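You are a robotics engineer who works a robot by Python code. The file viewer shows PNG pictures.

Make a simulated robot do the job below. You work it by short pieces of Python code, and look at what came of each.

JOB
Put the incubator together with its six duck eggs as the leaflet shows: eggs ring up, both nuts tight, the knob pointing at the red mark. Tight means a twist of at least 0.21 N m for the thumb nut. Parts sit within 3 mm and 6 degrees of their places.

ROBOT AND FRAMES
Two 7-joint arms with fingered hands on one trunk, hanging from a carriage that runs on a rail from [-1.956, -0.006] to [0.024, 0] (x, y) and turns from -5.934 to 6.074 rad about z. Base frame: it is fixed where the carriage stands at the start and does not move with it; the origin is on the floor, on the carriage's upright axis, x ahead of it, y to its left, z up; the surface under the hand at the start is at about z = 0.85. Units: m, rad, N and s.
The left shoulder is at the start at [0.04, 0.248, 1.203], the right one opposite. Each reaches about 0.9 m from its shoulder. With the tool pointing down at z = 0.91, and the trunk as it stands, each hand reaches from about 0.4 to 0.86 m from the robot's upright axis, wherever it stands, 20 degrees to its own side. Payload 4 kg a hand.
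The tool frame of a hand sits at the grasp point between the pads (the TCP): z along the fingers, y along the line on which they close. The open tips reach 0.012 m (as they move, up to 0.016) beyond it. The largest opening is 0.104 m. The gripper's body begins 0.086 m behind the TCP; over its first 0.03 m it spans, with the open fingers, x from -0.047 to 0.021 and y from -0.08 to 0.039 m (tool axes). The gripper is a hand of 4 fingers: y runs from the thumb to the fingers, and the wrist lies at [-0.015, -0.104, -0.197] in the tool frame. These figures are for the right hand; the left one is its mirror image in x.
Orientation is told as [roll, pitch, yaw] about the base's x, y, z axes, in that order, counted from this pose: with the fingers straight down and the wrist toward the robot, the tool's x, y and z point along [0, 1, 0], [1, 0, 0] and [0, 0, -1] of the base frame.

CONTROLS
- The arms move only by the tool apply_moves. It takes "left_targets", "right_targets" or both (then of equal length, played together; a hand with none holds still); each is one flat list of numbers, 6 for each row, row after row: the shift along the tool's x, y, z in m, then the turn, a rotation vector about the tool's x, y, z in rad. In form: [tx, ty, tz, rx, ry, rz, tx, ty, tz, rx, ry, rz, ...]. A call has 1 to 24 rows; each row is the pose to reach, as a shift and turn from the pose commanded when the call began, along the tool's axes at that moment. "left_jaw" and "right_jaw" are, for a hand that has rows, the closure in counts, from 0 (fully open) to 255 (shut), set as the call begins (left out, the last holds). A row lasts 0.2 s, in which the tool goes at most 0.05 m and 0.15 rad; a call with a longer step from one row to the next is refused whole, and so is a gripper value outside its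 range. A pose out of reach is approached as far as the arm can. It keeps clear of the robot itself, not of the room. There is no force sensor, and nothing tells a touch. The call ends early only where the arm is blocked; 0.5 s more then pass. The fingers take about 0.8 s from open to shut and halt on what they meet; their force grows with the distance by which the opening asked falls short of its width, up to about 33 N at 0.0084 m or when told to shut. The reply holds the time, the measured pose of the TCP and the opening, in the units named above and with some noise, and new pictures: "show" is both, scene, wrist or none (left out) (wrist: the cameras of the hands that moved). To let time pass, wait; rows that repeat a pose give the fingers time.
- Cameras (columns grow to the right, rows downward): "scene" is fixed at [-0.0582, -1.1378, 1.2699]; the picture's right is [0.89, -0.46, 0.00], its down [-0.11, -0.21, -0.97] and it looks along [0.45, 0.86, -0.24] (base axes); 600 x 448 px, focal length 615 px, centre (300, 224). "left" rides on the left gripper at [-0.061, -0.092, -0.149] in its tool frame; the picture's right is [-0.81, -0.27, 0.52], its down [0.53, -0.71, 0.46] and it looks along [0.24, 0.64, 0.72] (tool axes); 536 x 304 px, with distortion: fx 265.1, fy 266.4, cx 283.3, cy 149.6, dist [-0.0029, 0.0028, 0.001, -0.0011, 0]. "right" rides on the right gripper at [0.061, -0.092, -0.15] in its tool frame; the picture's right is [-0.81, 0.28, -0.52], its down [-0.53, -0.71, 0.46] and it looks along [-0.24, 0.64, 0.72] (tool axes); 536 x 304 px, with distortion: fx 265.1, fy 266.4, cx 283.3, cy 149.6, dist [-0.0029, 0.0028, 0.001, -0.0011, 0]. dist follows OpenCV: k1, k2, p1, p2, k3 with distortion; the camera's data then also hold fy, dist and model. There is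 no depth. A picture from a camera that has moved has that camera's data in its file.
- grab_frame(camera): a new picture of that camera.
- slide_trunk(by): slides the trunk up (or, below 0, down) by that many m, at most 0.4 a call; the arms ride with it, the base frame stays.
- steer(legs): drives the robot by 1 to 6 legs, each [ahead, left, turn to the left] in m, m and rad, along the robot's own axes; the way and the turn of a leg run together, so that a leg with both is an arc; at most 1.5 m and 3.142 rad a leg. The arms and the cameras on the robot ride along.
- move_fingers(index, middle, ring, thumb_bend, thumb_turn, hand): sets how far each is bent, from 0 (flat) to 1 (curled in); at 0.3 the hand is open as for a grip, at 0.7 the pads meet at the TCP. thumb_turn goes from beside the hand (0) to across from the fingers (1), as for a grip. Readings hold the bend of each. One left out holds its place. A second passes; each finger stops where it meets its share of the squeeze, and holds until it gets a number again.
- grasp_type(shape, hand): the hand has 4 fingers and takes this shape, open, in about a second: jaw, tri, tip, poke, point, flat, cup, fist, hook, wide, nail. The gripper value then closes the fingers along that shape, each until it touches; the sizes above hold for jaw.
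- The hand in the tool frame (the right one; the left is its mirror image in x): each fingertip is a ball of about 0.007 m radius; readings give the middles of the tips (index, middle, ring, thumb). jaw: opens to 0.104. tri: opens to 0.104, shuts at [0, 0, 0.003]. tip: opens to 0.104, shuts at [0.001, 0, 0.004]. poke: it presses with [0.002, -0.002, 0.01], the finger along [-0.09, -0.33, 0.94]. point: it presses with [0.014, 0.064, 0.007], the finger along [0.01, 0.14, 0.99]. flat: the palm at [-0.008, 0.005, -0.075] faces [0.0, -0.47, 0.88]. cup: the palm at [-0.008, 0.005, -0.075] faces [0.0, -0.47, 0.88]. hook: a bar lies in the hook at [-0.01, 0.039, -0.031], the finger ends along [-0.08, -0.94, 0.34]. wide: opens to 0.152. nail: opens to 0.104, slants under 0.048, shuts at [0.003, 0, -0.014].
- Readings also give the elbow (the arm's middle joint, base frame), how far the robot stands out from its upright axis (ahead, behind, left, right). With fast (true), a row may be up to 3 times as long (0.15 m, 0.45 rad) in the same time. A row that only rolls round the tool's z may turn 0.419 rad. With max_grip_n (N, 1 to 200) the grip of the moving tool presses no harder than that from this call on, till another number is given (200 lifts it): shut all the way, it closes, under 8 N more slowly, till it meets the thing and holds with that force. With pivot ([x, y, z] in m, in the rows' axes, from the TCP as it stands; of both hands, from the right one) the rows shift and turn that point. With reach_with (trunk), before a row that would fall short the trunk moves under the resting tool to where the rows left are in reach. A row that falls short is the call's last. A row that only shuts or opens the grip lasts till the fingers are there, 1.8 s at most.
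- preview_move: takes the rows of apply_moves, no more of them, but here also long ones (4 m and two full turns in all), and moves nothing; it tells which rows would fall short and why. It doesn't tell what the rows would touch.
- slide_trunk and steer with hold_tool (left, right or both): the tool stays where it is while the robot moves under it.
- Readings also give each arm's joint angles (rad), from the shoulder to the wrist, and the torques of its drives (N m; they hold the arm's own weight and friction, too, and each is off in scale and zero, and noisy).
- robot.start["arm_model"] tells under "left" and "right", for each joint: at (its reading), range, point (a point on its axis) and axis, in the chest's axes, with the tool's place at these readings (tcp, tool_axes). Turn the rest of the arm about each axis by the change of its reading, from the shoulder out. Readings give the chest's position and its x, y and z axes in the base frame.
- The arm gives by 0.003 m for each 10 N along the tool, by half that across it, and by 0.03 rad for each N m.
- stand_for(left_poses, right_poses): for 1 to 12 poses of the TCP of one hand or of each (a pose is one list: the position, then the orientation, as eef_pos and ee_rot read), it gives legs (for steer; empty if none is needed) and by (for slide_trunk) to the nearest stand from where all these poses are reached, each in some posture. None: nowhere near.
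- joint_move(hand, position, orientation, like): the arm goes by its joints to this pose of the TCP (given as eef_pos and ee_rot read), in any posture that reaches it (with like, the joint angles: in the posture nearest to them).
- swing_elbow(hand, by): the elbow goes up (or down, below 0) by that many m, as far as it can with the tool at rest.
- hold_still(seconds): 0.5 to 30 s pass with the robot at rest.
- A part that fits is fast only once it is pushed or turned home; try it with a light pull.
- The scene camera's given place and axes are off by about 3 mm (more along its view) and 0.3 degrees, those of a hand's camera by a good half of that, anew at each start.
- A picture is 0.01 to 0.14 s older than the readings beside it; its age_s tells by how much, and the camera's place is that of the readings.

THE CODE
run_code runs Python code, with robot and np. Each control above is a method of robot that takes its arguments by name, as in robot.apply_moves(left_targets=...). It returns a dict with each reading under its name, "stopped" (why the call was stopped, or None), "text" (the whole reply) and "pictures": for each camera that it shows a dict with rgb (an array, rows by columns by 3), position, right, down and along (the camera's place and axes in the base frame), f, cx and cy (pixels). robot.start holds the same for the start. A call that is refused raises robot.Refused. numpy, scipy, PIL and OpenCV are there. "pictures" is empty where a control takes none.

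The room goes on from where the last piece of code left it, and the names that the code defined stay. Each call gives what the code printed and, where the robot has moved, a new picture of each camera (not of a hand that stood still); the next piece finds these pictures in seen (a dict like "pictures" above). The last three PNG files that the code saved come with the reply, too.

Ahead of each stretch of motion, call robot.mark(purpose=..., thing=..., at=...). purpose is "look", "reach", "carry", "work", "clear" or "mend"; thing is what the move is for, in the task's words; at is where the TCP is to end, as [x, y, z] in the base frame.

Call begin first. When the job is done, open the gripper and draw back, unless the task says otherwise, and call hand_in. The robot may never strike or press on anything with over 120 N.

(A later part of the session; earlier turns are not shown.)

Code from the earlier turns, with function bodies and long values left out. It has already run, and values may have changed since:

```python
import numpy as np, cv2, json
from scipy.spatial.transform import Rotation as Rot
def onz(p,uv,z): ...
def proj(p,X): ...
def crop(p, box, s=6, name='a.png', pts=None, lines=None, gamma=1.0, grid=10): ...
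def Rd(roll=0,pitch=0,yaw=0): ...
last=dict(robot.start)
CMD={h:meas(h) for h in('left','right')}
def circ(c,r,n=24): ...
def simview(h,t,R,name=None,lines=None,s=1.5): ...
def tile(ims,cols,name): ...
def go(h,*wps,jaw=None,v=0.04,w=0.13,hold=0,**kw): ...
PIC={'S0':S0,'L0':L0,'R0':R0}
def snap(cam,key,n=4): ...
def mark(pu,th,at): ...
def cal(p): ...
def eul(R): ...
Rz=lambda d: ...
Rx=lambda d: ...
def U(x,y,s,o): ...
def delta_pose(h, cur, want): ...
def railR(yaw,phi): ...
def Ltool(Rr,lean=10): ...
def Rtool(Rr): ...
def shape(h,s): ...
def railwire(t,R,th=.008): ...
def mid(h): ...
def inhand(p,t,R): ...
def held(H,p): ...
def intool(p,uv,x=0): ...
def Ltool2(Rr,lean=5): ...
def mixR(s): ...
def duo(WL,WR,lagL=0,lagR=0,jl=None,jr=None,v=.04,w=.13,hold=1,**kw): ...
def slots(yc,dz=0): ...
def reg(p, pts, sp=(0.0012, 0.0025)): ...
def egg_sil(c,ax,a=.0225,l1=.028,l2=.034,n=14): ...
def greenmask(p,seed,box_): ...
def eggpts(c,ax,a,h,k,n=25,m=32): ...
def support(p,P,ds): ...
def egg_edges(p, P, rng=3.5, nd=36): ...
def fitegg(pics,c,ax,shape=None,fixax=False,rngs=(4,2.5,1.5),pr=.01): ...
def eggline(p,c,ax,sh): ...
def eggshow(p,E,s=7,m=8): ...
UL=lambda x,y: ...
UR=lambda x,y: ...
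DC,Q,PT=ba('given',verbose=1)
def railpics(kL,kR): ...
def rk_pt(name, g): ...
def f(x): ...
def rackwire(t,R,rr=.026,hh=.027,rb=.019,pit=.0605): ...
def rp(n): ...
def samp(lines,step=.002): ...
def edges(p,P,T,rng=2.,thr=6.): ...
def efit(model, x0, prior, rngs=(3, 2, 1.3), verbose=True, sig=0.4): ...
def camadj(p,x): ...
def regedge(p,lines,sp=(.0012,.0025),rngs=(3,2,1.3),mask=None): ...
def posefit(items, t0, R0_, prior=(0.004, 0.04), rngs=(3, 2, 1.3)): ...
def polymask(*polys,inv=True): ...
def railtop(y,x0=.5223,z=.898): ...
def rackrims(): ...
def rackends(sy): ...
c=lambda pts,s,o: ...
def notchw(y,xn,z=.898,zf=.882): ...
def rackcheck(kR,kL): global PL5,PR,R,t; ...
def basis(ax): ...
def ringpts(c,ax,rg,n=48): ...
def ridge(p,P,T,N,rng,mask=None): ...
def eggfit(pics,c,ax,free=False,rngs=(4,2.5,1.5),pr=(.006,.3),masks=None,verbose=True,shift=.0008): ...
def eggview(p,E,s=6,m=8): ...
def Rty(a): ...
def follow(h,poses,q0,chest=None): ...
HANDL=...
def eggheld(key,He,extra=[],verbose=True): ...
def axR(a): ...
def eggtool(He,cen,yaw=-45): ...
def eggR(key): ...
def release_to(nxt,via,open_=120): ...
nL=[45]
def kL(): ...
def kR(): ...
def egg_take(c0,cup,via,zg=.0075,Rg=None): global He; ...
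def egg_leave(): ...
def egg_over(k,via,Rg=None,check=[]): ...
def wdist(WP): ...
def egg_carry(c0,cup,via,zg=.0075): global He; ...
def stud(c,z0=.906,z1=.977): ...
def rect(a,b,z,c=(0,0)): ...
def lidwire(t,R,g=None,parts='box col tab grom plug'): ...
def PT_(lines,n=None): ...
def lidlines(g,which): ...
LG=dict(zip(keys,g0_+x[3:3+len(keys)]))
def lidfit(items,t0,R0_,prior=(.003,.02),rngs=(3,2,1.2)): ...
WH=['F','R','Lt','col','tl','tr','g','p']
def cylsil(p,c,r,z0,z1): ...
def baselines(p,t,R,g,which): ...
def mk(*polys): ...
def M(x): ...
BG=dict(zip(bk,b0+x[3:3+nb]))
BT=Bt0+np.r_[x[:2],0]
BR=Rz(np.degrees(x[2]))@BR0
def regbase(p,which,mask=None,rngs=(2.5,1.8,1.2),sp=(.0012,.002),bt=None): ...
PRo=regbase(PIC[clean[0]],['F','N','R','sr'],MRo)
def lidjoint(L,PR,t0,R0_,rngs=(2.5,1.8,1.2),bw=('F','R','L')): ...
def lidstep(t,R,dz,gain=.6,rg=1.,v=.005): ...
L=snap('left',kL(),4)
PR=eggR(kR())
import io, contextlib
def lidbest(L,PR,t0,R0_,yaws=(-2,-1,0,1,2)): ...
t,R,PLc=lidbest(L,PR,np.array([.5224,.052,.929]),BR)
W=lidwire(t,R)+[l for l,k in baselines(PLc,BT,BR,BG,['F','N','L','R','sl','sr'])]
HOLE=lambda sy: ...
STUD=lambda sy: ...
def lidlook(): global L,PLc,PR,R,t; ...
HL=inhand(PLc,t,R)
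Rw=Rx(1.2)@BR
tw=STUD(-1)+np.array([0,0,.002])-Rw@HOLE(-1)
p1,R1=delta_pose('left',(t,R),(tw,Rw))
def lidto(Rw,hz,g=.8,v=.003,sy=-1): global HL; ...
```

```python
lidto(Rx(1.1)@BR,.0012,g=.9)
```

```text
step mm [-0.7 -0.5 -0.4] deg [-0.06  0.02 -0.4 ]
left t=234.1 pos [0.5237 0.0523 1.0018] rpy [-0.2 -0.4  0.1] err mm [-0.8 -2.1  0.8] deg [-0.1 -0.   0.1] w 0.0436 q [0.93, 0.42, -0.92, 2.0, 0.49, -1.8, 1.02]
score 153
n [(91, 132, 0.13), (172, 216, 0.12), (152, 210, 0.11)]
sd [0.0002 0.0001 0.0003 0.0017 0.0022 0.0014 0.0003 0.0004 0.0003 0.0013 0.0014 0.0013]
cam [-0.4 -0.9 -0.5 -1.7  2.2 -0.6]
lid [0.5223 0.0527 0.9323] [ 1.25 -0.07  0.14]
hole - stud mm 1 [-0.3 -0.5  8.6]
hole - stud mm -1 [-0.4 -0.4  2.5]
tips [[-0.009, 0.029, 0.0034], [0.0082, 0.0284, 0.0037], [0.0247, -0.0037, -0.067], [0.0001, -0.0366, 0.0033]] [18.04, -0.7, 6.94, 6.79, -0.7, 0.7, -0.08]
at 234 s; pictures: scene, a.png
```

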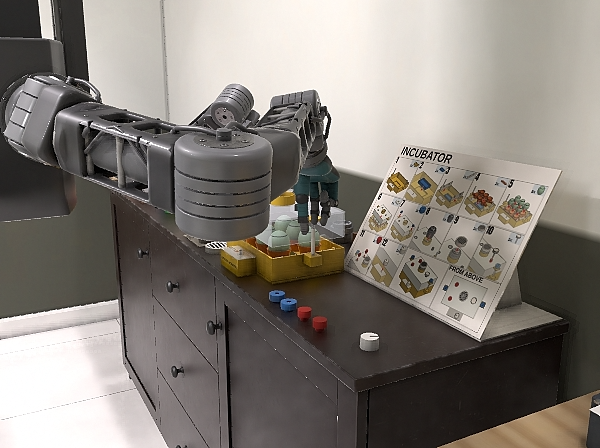

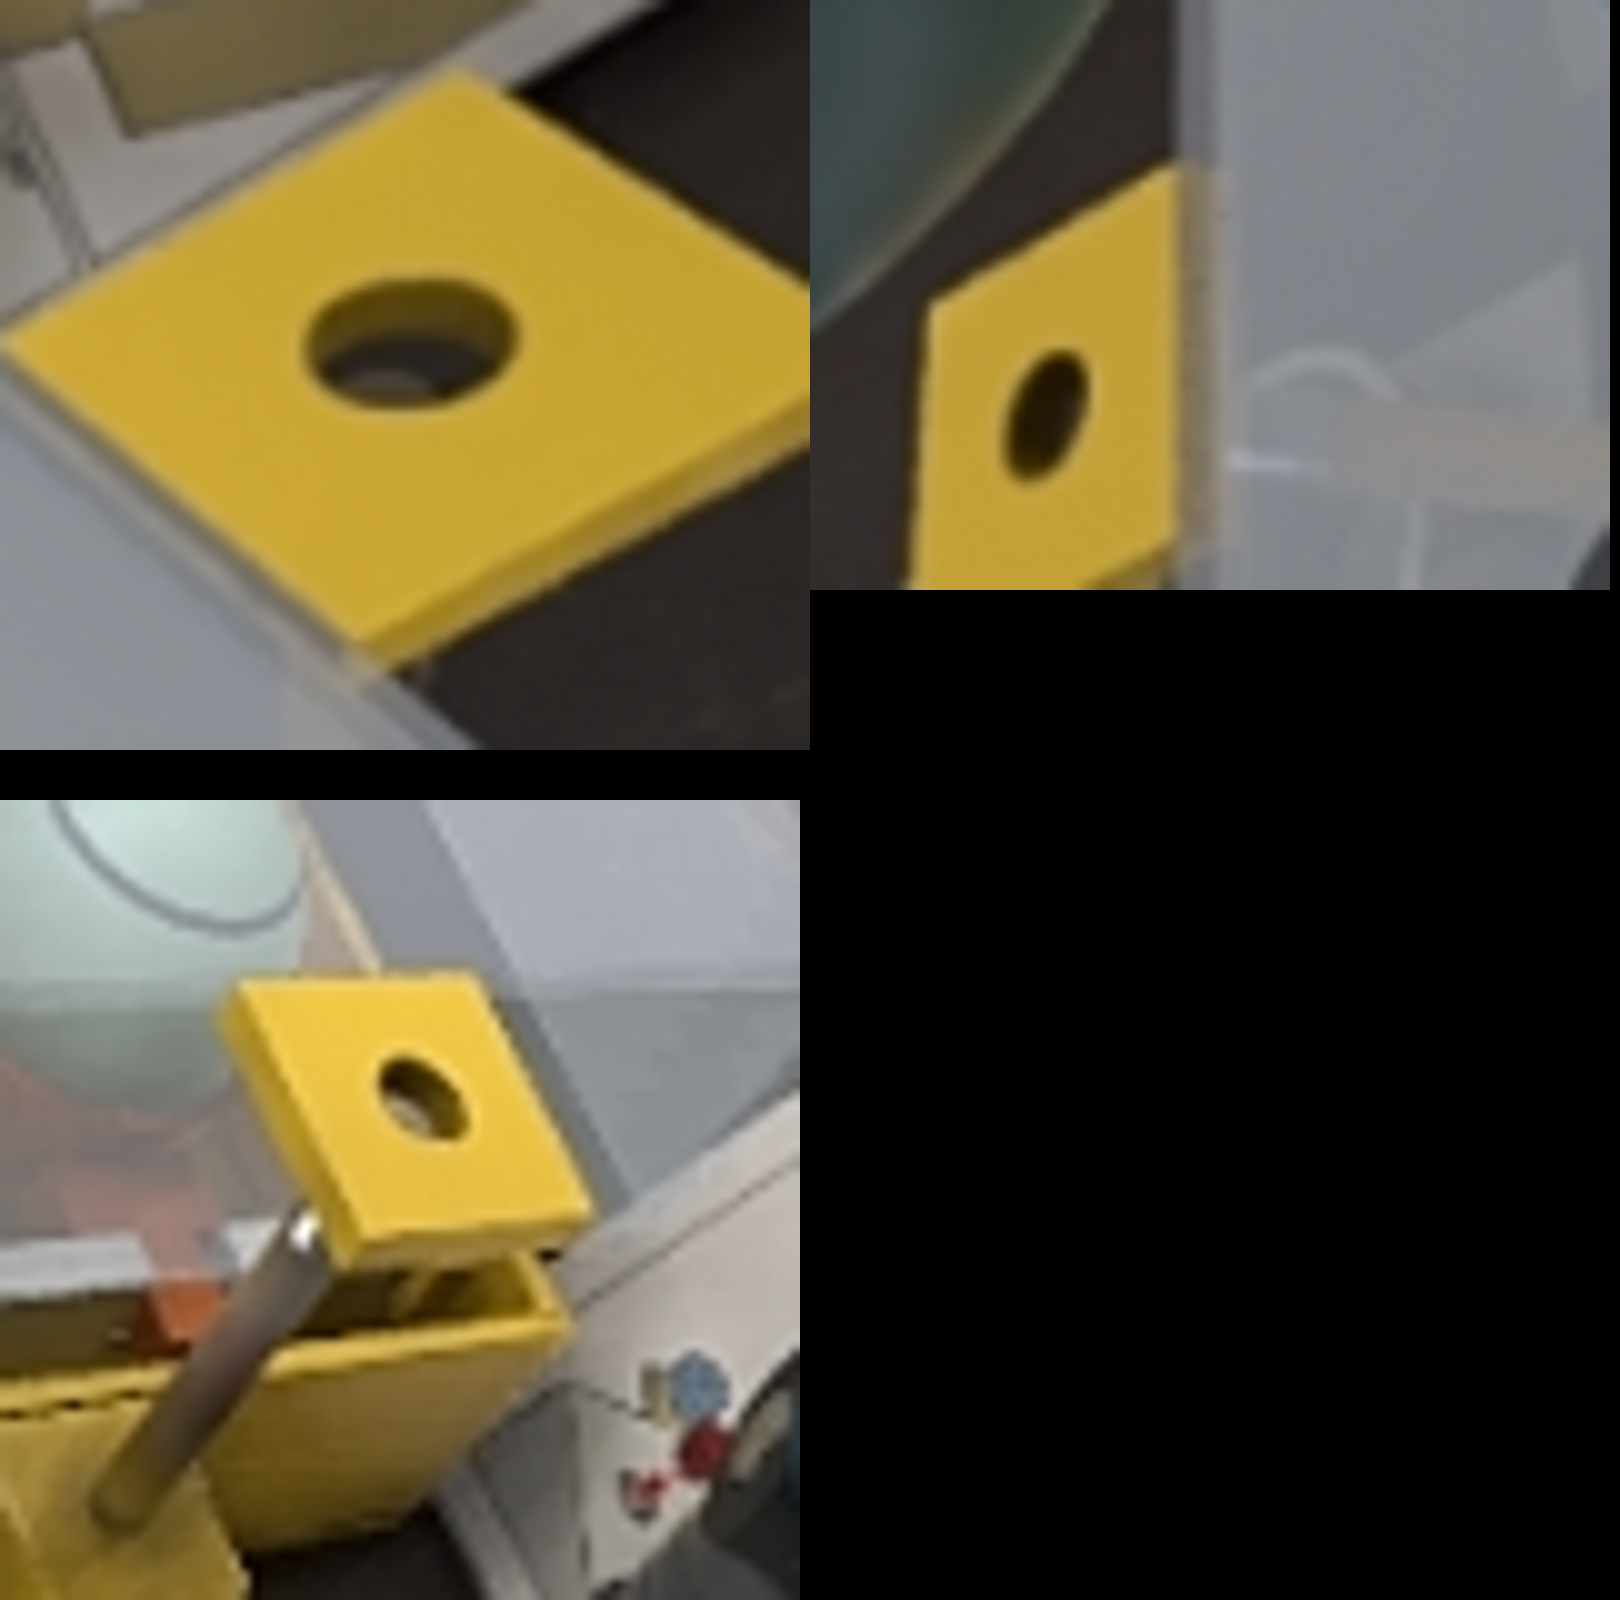

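```python
HL=inhand(PLc,t,R); p0,RT=CMD['left']
r=go('left',(p0+np.array([0.0003,0.0003,-.005]),RT),v=.002,hold=3); lidlook()
```

```text
left t=235.6 pos [0.5257 0.0554 0.9965] rpy [-0.2 -0.4  0.1] err mm [0.9 0.7 0.5] deg [-0.1 -0.   0.2] w 0.0436 q [0.92, 0.42, -0.92, 2.0, 0.48, -1.8, 1.02]
score 157
n [(91, 134, 0.12), (173, 216, 0.15), (156, 210, 0.13)]
sd [0.0002 0.0001 0.0003 0.0017 0.0022 0.0013 0.0003 0.0004 0.0003 0.0013 0.0014 0.0013]
cam [ 0.4 -0.4  0.4 -0.3  1.3  0. ]
lid [0.5226 0.0535 0.9272] [ 1.21 -0.07 -0.11]
hole - stud mm 1 [0.6 0.3 3.5]
hole - stud mm -1 [-0.7  0.4 -2.4]
tips [[-0.009, 0.029, 0.0034], [0.0082, 0.0284, 0.0037], [0.0247, -0.0037, -0.067], [0.0001, -0.0366, 0.0033]] [18.32, -1.09, 7.02, 5.78, -0.71, 0.6, -0.16]
at 236 s; pictures: scene, left, a.png
```

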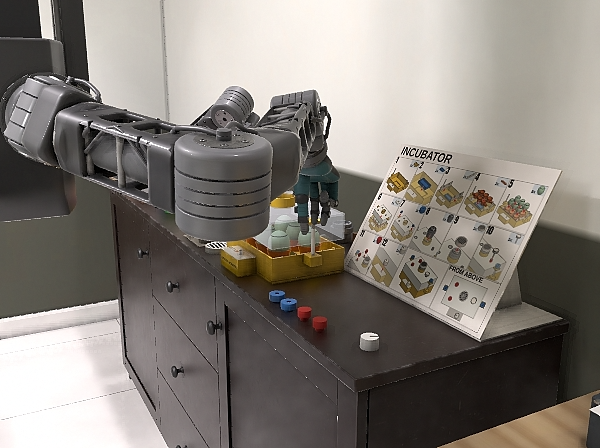

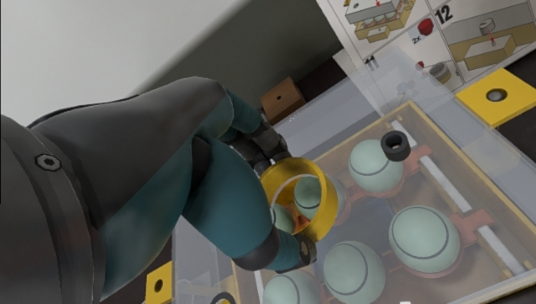

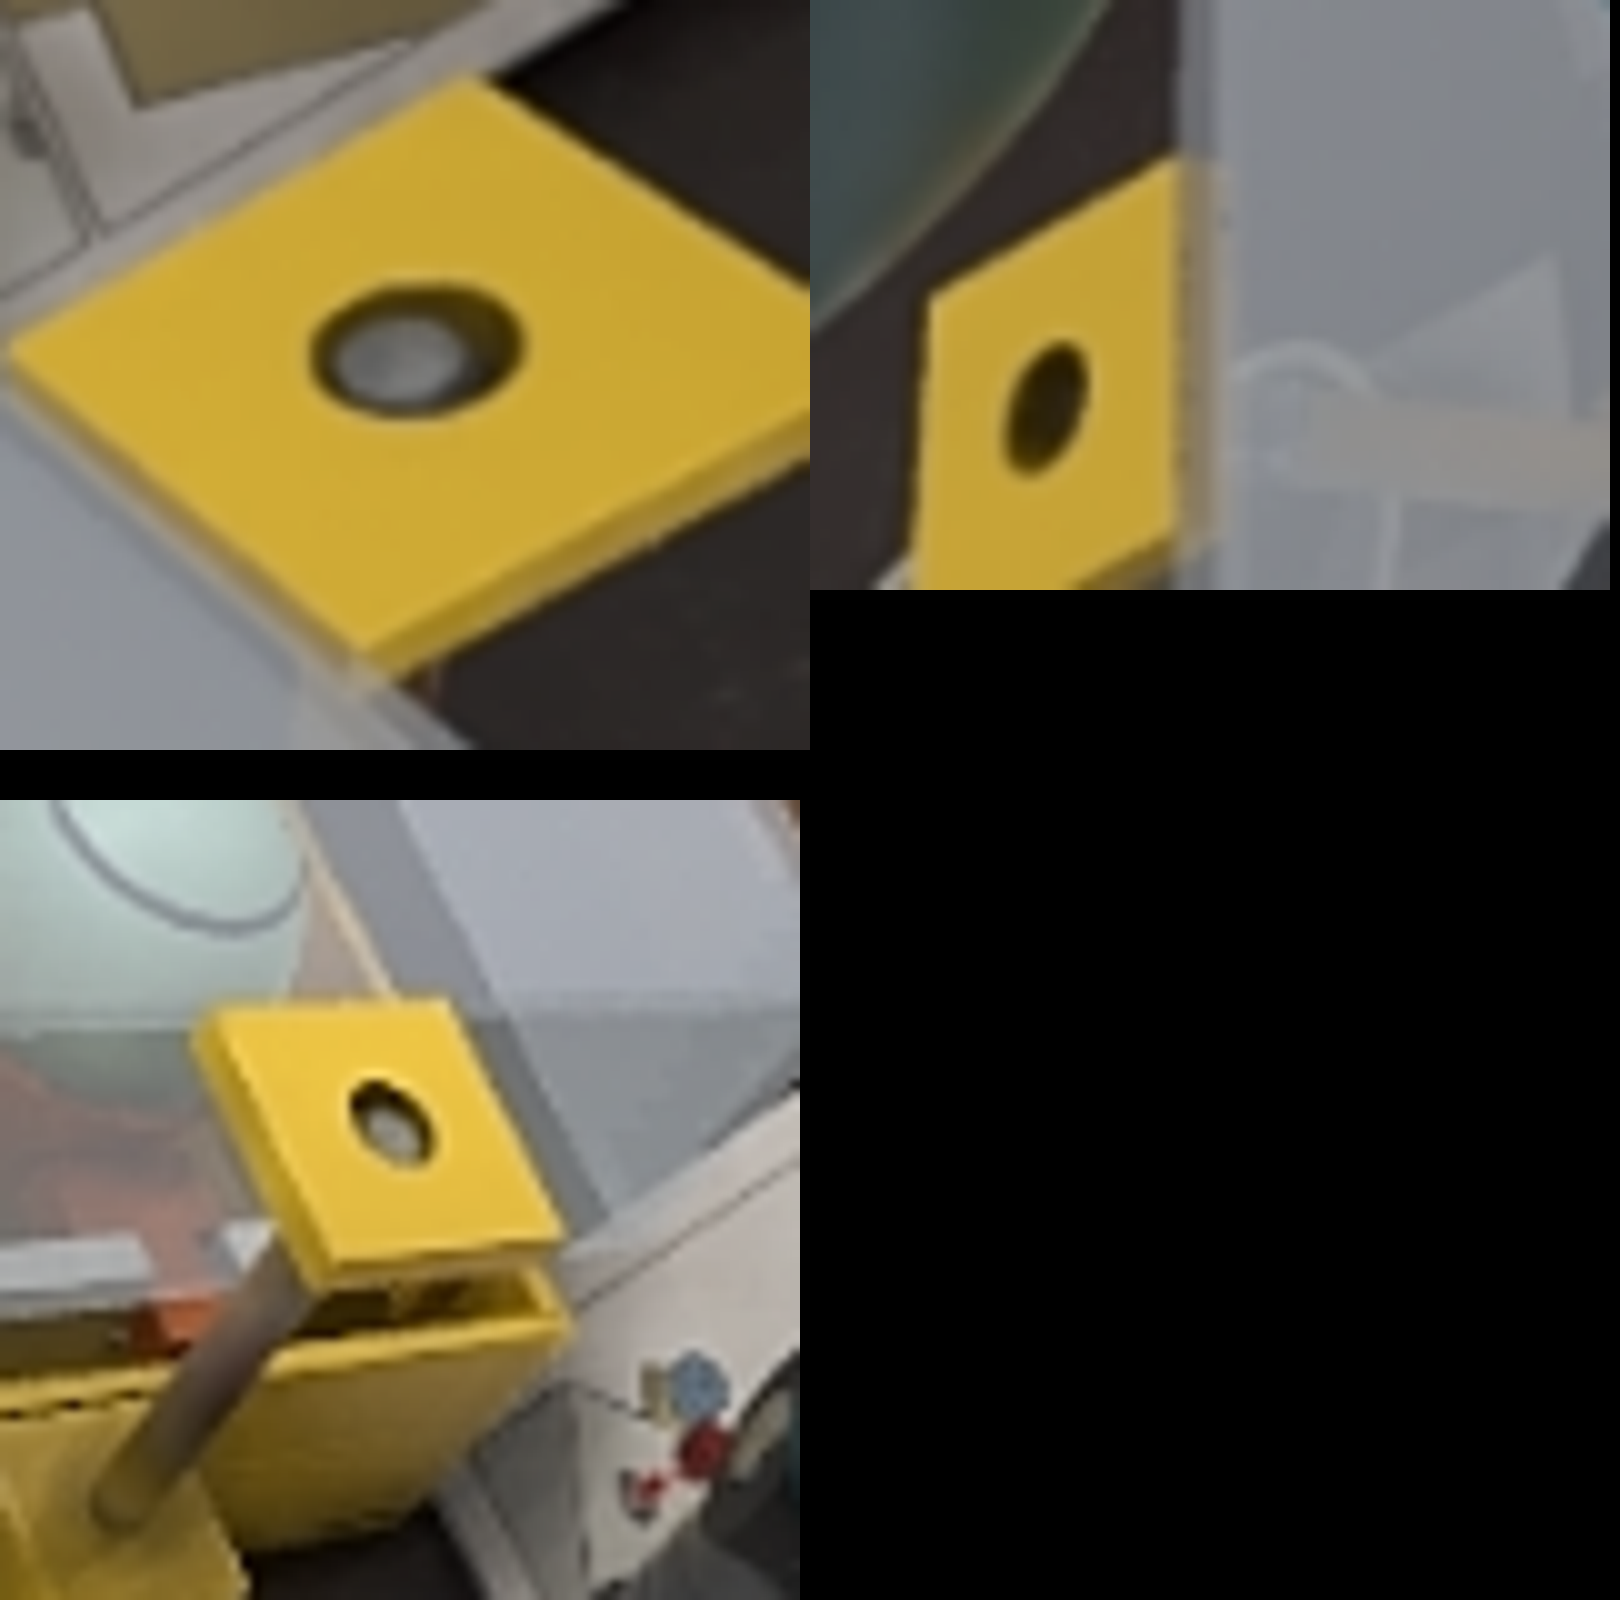

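```python
HL=inhand(PLc,t,R); p0,RT=CMD['left']
r=go('left',(p0+np.array([-0.0002,-0.0001,-.0005]),Rz(.12)@RT),(p0+np.array([-0.0002,-0.0001,-.0055]),Rz(.12)@RT),v=.002,hold=3); lidlook()
```

```text
left t=237.1 pos [0.5247 0.0541 0.9903] rpy [-0.2 -0.4  0.1] err mm [ 0.1 -0.5 -0.2] deg [-0.1 -0.   0. ] w 0.0436 q [0.91, 0.43, -0.92, 2.0, 0.47, -1.78, 1.02]
score 139
n [(94, 137, 0.16), (167, 216, 0.13), (154, 210, 0.15)]
sd [0.0002 0.0001 0.0003 0.0017 0.0022 0.0013 0.0003 0.0004 0.0003 0.0014 0.0014 0.0013]
cam [ 0.7 -1.   0.6 -1.   2.1 -0.8]
lid [0.5222 0.0529 0.9216] [ 0.94 -0.04  0.09]
hole - stud mm 1 [-0.3  0.  -2.8]
hole - stud mm -1 [-0.7  0.1 -7.4]
tips [[-0.009, 0.029, 0.0034], [0.0082, 0.0284, 0.0037], [0.0247, -0.0037, -0.067], [0.0001, -0.0366, 0.0033]] [18.71, -0.51, 7.61, 6.31, -0.57, 0.61, -0.11]
at 237 s; pictures: scene, left, a.png
```

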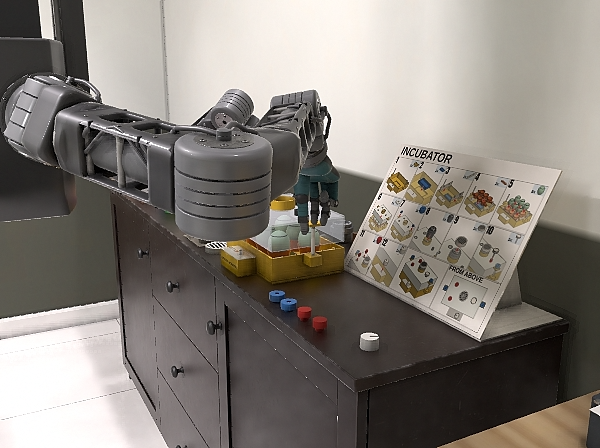

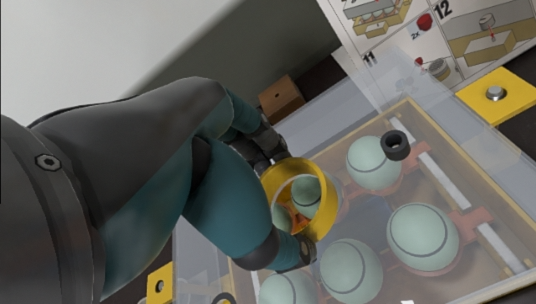

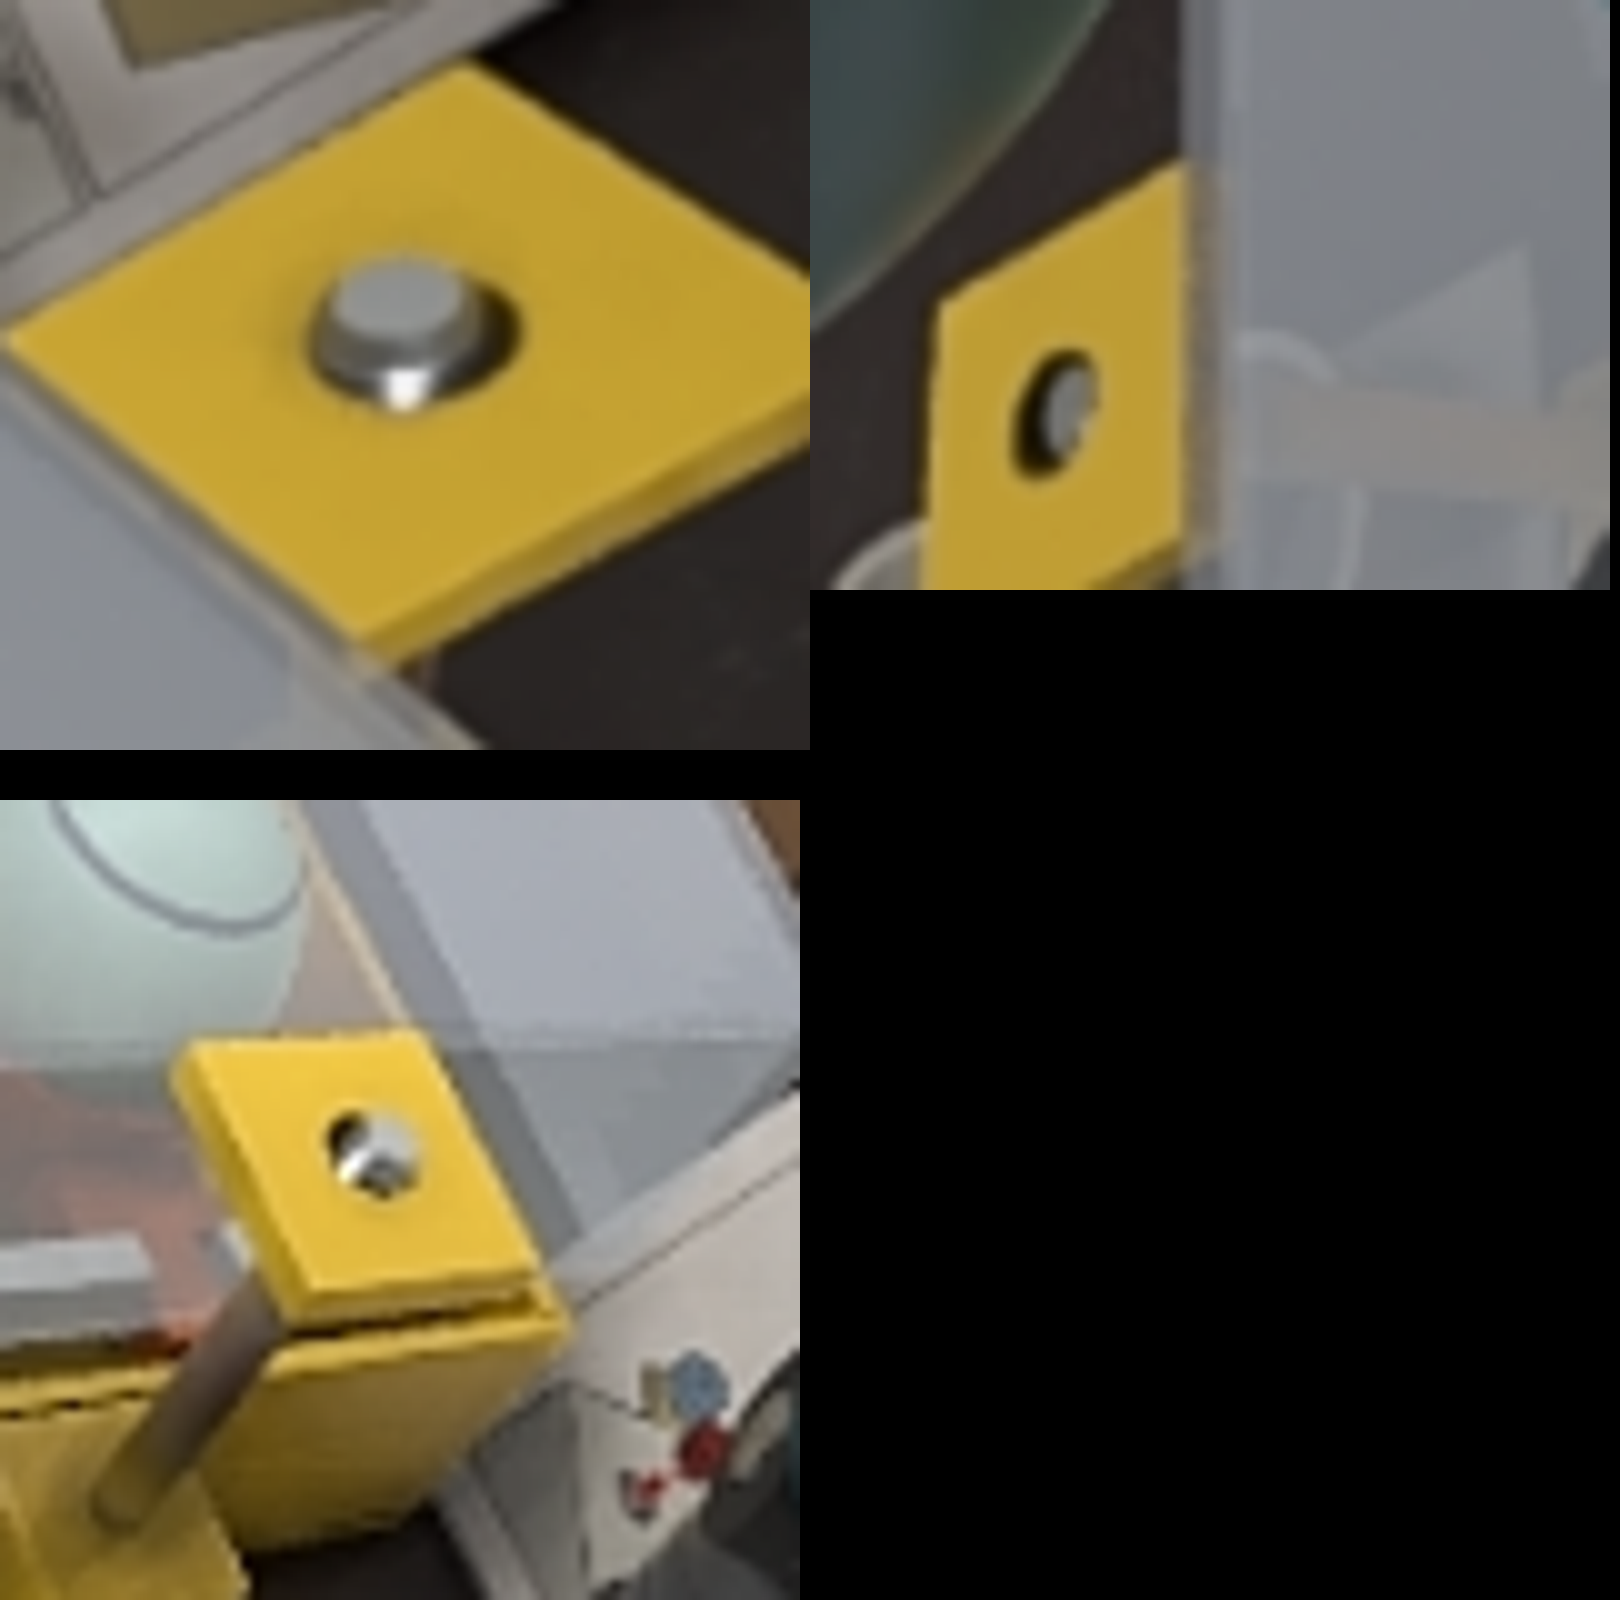

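```python
HL=inhand(PLc,t,R)
p1,R1=delta_pose('left',(t,R),(np.array([.5225,.0521,.9042]),Rx(.1)@Rz(.12)))
print(p1-CMD['left'][0])
r=go('left',(p1,R1),v=.005,hold=3); lidlook()
```

```text
[ 0.0004  0.0002 -0.0174]
left t=238.8 pos [0.526  0.0559 0.9734] rpy [-0.7 -0.6  0.2] err mm [1.  1.2 0.3] deg [ 0.3 -0.3  0.1] w 0.0436 q [0.88, 0.44, -0.93, 2.0, 0.45, -1.74, 1.03]
score 133
n [(105, 150, 0.09), (162, 216, 0.15), (164, 210, 0.18)]
sd [0.0002 0.0001 0.0002 0.0015 0.0024 0.0013 0.0003 0.0004 0.0003 0.0013 0.0013 0.0012]
cam [ 1.8 -0.4 -0.1  0.8  2.  -1.7]
lid [0.5229 0.052  0.9058] [-0.   -0.09  0.02]
hole - stud mm 1 [  0.6  -0.  -20.9]
hole - stud mm -1 [ -0.1  -0.  -20.9]
tips [[-0.009, 0.029, 0.0034], [0.0082, 0.0284, 0.0037], [0.0247, -0.0037, -0.067], [0.0001, -0.0366, 0.0033]] [16.05, -0.83, 5.45, 5.82, -0.03, 0.53, -0.24]
at 239 s; pictures: scene, left, a.png
```

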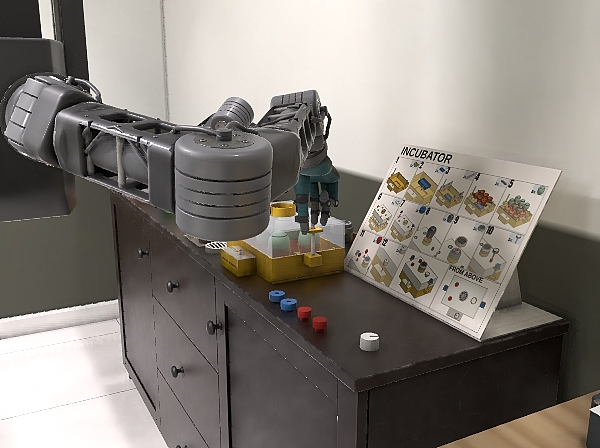

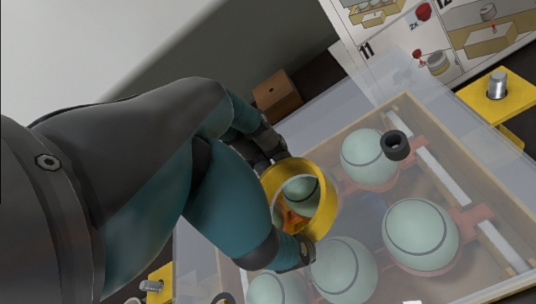

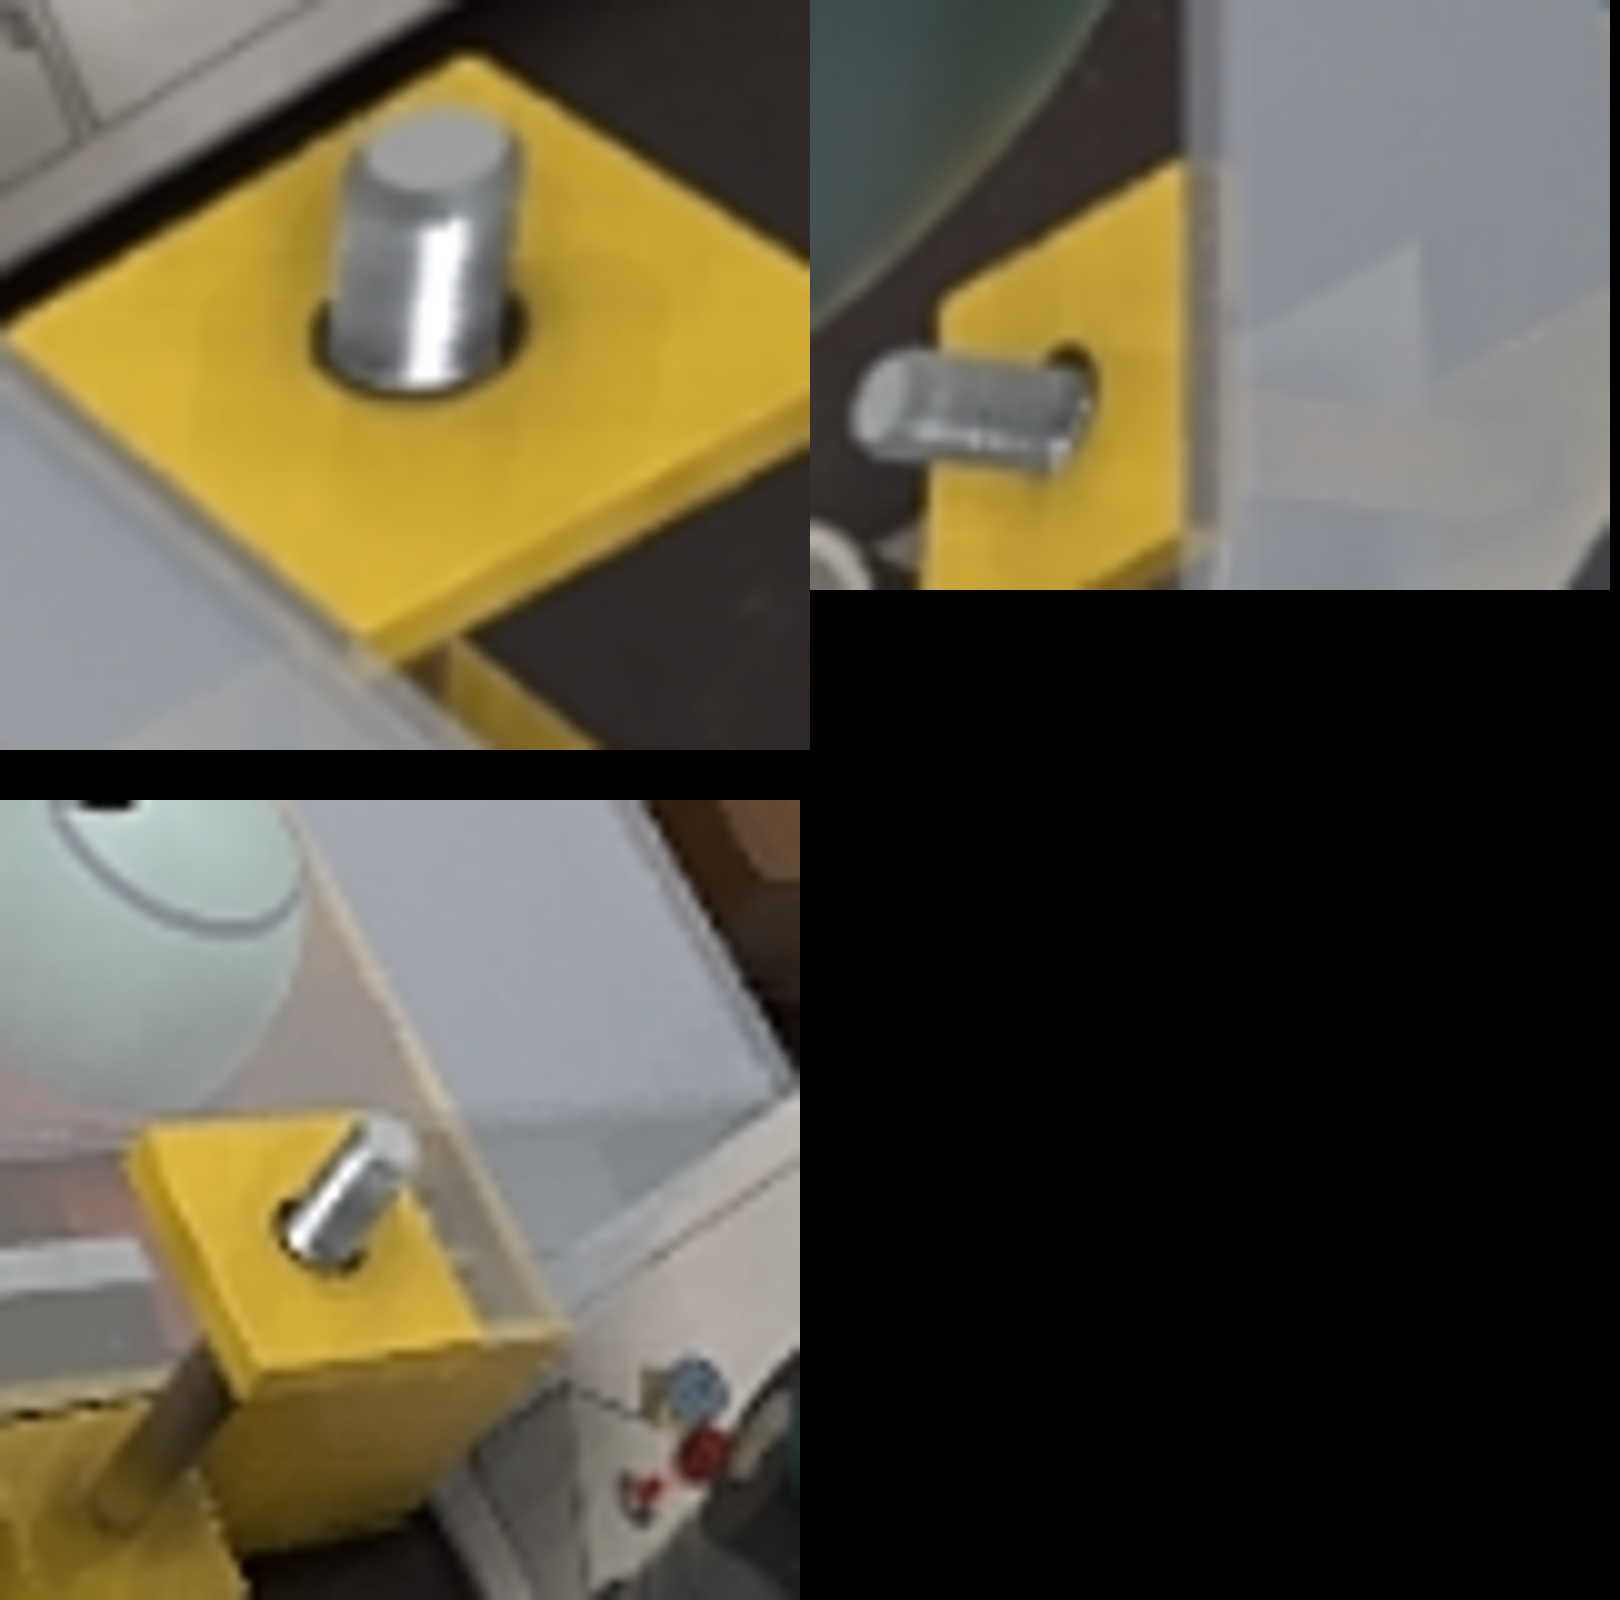

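```python
LIDP=(t.copy(),R.copy())
def Rtx(a): return Rot.from_euler('x',a,degrees=True).as_matrix()
R44=cal(PIC['R44']); R46=cal(PIC['R46'])
tile([crop(R44,(50,215,200,304),6,None,grid=10),crop(R46,(55,230,190,304),6,None,grid=10),crop(PRo,(120,200,195,300),6,None,grid=10),crop(PIC['R4'],(195,0,275,40),10,None,grid=0,gamma=.8)],2,'a.png')
SLw=BT+BR@np.array([0,.14,0]); SRw=BT+BR@np.array([0,-.14,0])
W=lidwire(*LIDP)+stud(SLw)+stud(SRw)+[circ((*SRw[:2],.985),.015,10)]
ims=[simview('left',np.array(p_),Rd(0,0,y_)@Rtx(a_),None,lines=W,s=1.7) for p_,y_,a_ in[((0.48,0.17,1.05),-45,-25),((0.47,0.16,1.03),-35,-25),((0.48,0.15,1.04),-25,-20),((0.47,0.16,1.03),-45,-35)]]
print((Rd(0,0,-45)@Rtx(-25))[:,2])
tile(ims,2,'b.png')
```

```text
[ 0.2988 -0.2988 -0.9063]
at 239 s; pictures: a.png, b.png
```

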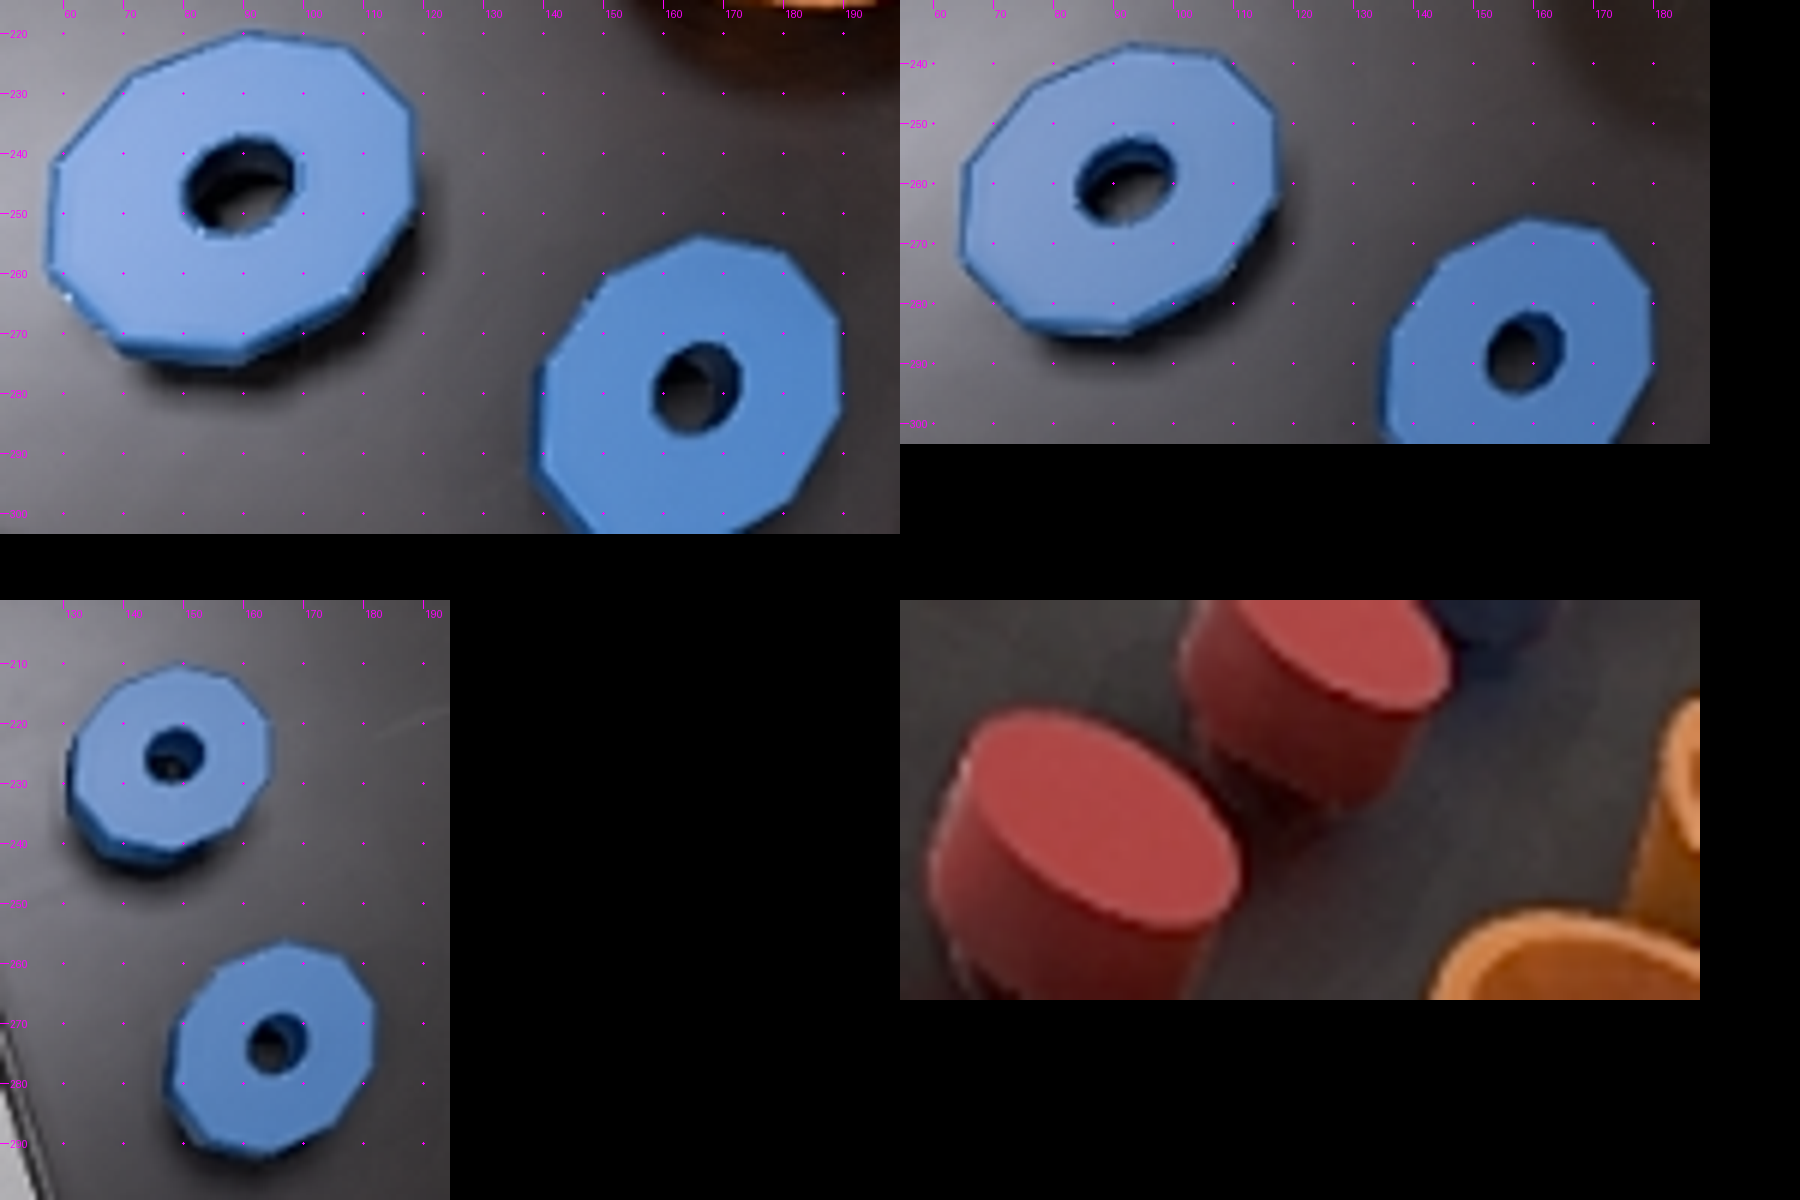

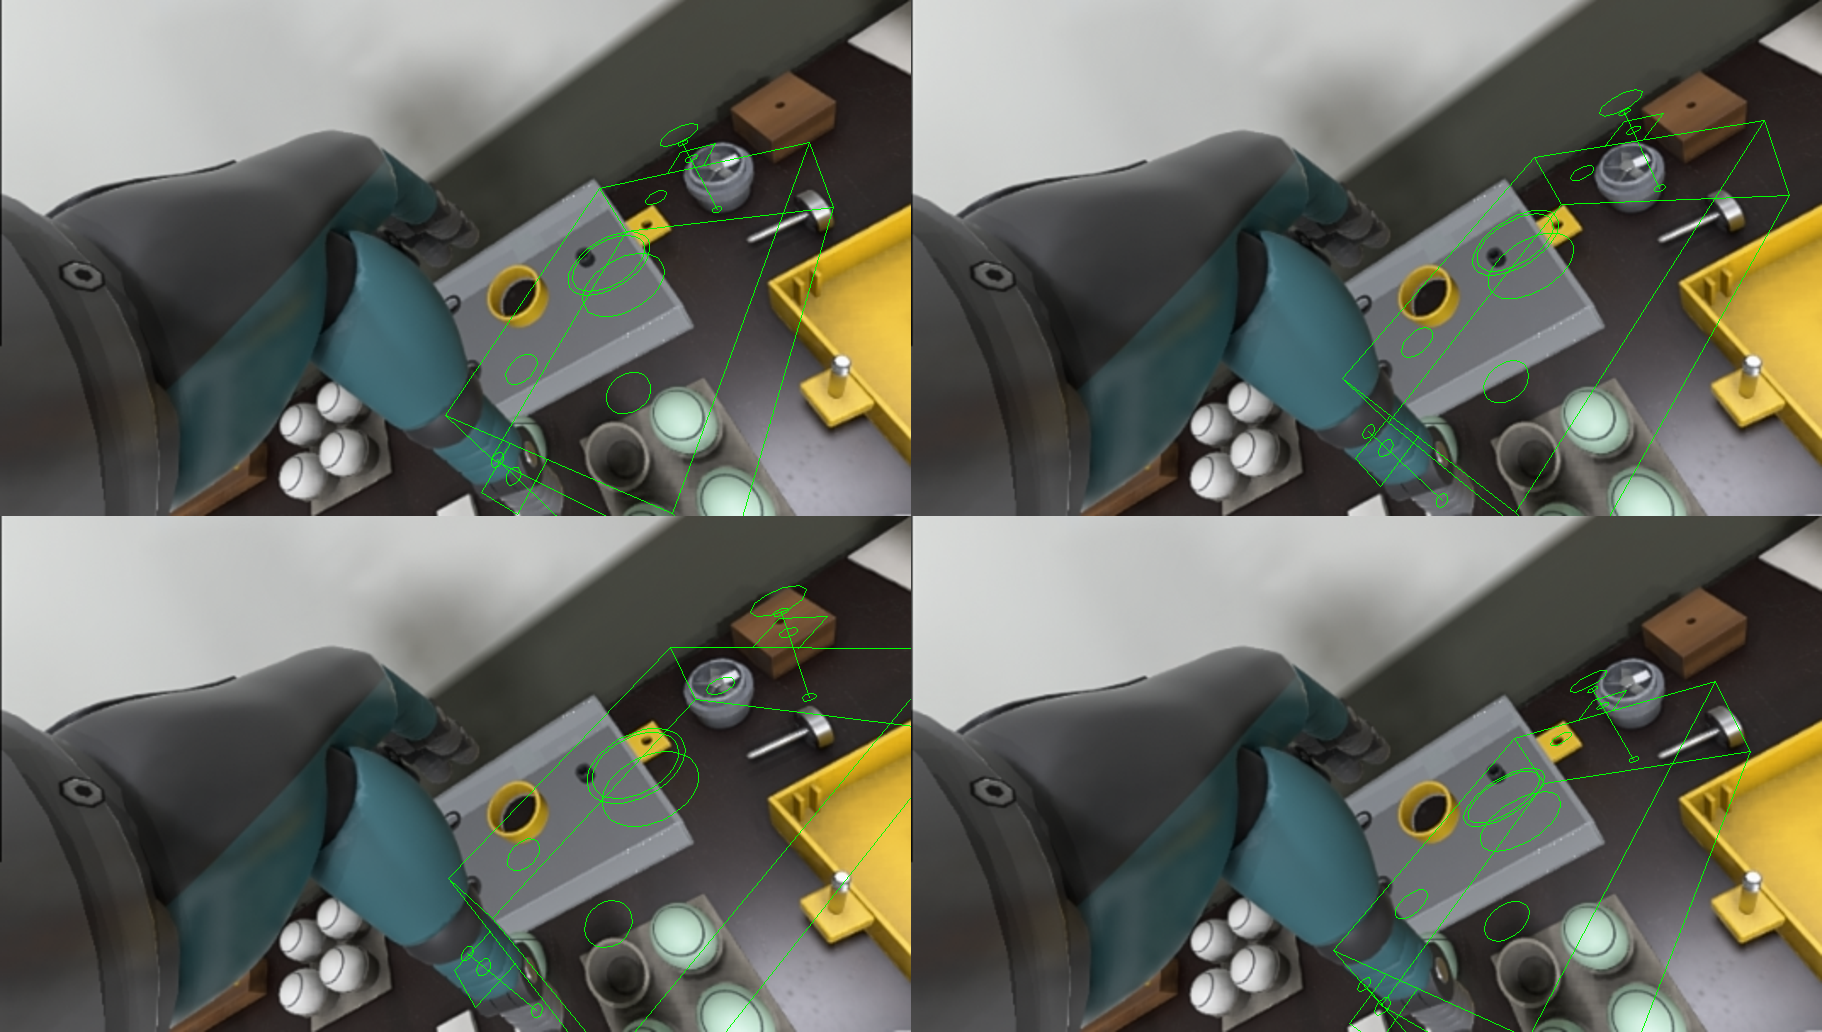

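```python
NG=dict(R=.0158,h=.016,rh=.0044,zb=.004,rb=.008)
def poly(Rr,z,n=10): return [(Rr*np.cos(a),Rr*np.sin(a),z) for a in np.linspace(0,2*np.pi,n+1)]
def nuttop(g=None):
    g=g or NG; q=poly(g['R'],g['h']); return [([a,b],5) for a,b in zip(q,q[1:])]+[(circ((0,0,g['h']),g['rh'],20),0)]
def nutwire(t,R,g=None):
    g=g or NG; L=[poly(g['R'],g['h']),poly(g['R'],g['zb']),circ((0,0,g['h']),g['rh'],20),circ((0,0,0),g['rb'],20)]
    return [[t+R@np.array(q) for q in l] for l in L]
pics=[R44,R46,PRo,Q['R2']]
v=onz(R44,np.array([[91,219.5],[107,222],[118.5,233]]),.866); c1=onz(R44,np.array([89.5,245.5]),.866); a1=np.degrees(np.arctan2(*(v-c1)[:,1::-1].T)); print(c1,a1%36,np.linalg.norm(v-c1,axis=1))
v=onz(R44,np.array([[166,253.5],[180.5,256.5],[189.5,267.5]]),.866); c2=onz(R44,np.array([165.8,279.3]),.866); a2=np.degrees(np.arctan2(*(v-c2)[:,1::-1].T)); print(c2,a2%36,np.linalg.norm(v-c2,axis=1))
N0=[np.array([.409,-.1584,.85]),np.array([.4094,-.2063,.85])]; A0=[a1[1]%36,a2[1]%36]
def M(x):
    g=dict(NG); g['R']+=x[6]; g['h']+=x[7]; g['rh']+=x[8]; P,T=PT_(nuttop(g)); o=[]
    for j,p in enumerate(pics):
        for i in(0,1):
            Rn=Rz(A0[i]+np.degrees(x[3*i+2])); o.append((p,N0[i]+np.r_[x[3*i:3*i+2],0]+x[9+3*j:12+3*j]+P@Rn.T,T@Rn.T))
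    return o
x=efit(M,np.zeros(9+3*len(pics)),[.002,.002,.1]*2+[.001,.001,.001]+[.001,.001,.0006]*len(pics),(4,2.5,1.5,1))
NG['R']+=x[6]; NG['h']+=x[7]; NG['rh']+=x[8]; NUT=[(N0[i]+np.r_[x[3*i:3*i+2],0],Rz(A0[i]+np.degrees(x[3*i+2]))) for i in(0,1)]
print(NG,[(n[0],eul(n[1])) for n in NUT],x[9:].round(4))
a=dict(Q['S0']); a['rgb']=PIC['S10']['rgb']; W=nutwire(*NUT[0])+nutwire(*NUT[1])
Ls=cal(PIC['L%d'%[k for k in range(46,nL[0]) if abs(PIC['L%d'%k]['tcp'][0][1]+.0071)<.001 and abs(PIC['L%d'%k]['tcp'][0][0]-.4863)<.001][0]])
tile([crop(a,(262,283,332,338),12,None,grid=0,gamma=.7),crop(a,(262,283,332,338),12,None,grid=0,gamma=.7,lines=W),crop(Q['R2'],(170,20,230,68),13,None,grid=0,gamma=.7,lines=W),crop(Ls,(430,5,510,100),7,None,grid=0,gamma=.7,lines=W)],2,'a.png')
```

```text
[ 0.4083 -0.1584  0.866 ] [34.5122  1.8968  0.3376] [0.015  0.0149 0.015 ]
[ 0.4087 -0.2061  0.866 ] [31.1686 31.1425 31.3347] [0.0151 0.0151 0.0152]
n [(70, 70, 0.34), (61, 70, 0.15), (70, 70, 0.35), (54, 70, 0.07), (70, 70, 0.2), (70, 70, 0.07), (70, 70, 0.22), (70, 70, 0.19)]
sd [0.0005 0.0005 0.0226 0.0005 0.0005 0.0219 0.0001 0.0007 0.0001 0.0005 0.0005 0.0005 0.0005 0.0005 0.0005 0.0005 0.0005 0.0005 0.0005 0.0008 0.0005]
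{'R': np.float64(0.01477574182630257), 'h': np.float64(0.01606643236231895), 'rh': np.float64(0.004324802612797586), 'zb': 0.004, 'rb': 0.008} [(array([ 0.4083, -0.1585,  0.85  ]), array([0. , 0. , 0.6])), (array([ 0.4088, -0.2064,  0.85  ]), array([ 0. ,  0. , 31.6]))] [-0.0001  0.0002 -0.0002  0.0006 -0.0003  0.0001 -0.0005 -0.     -0.0001 -0.0003  0.0001  0.0002]
at 239 s; pictures: a.png
```

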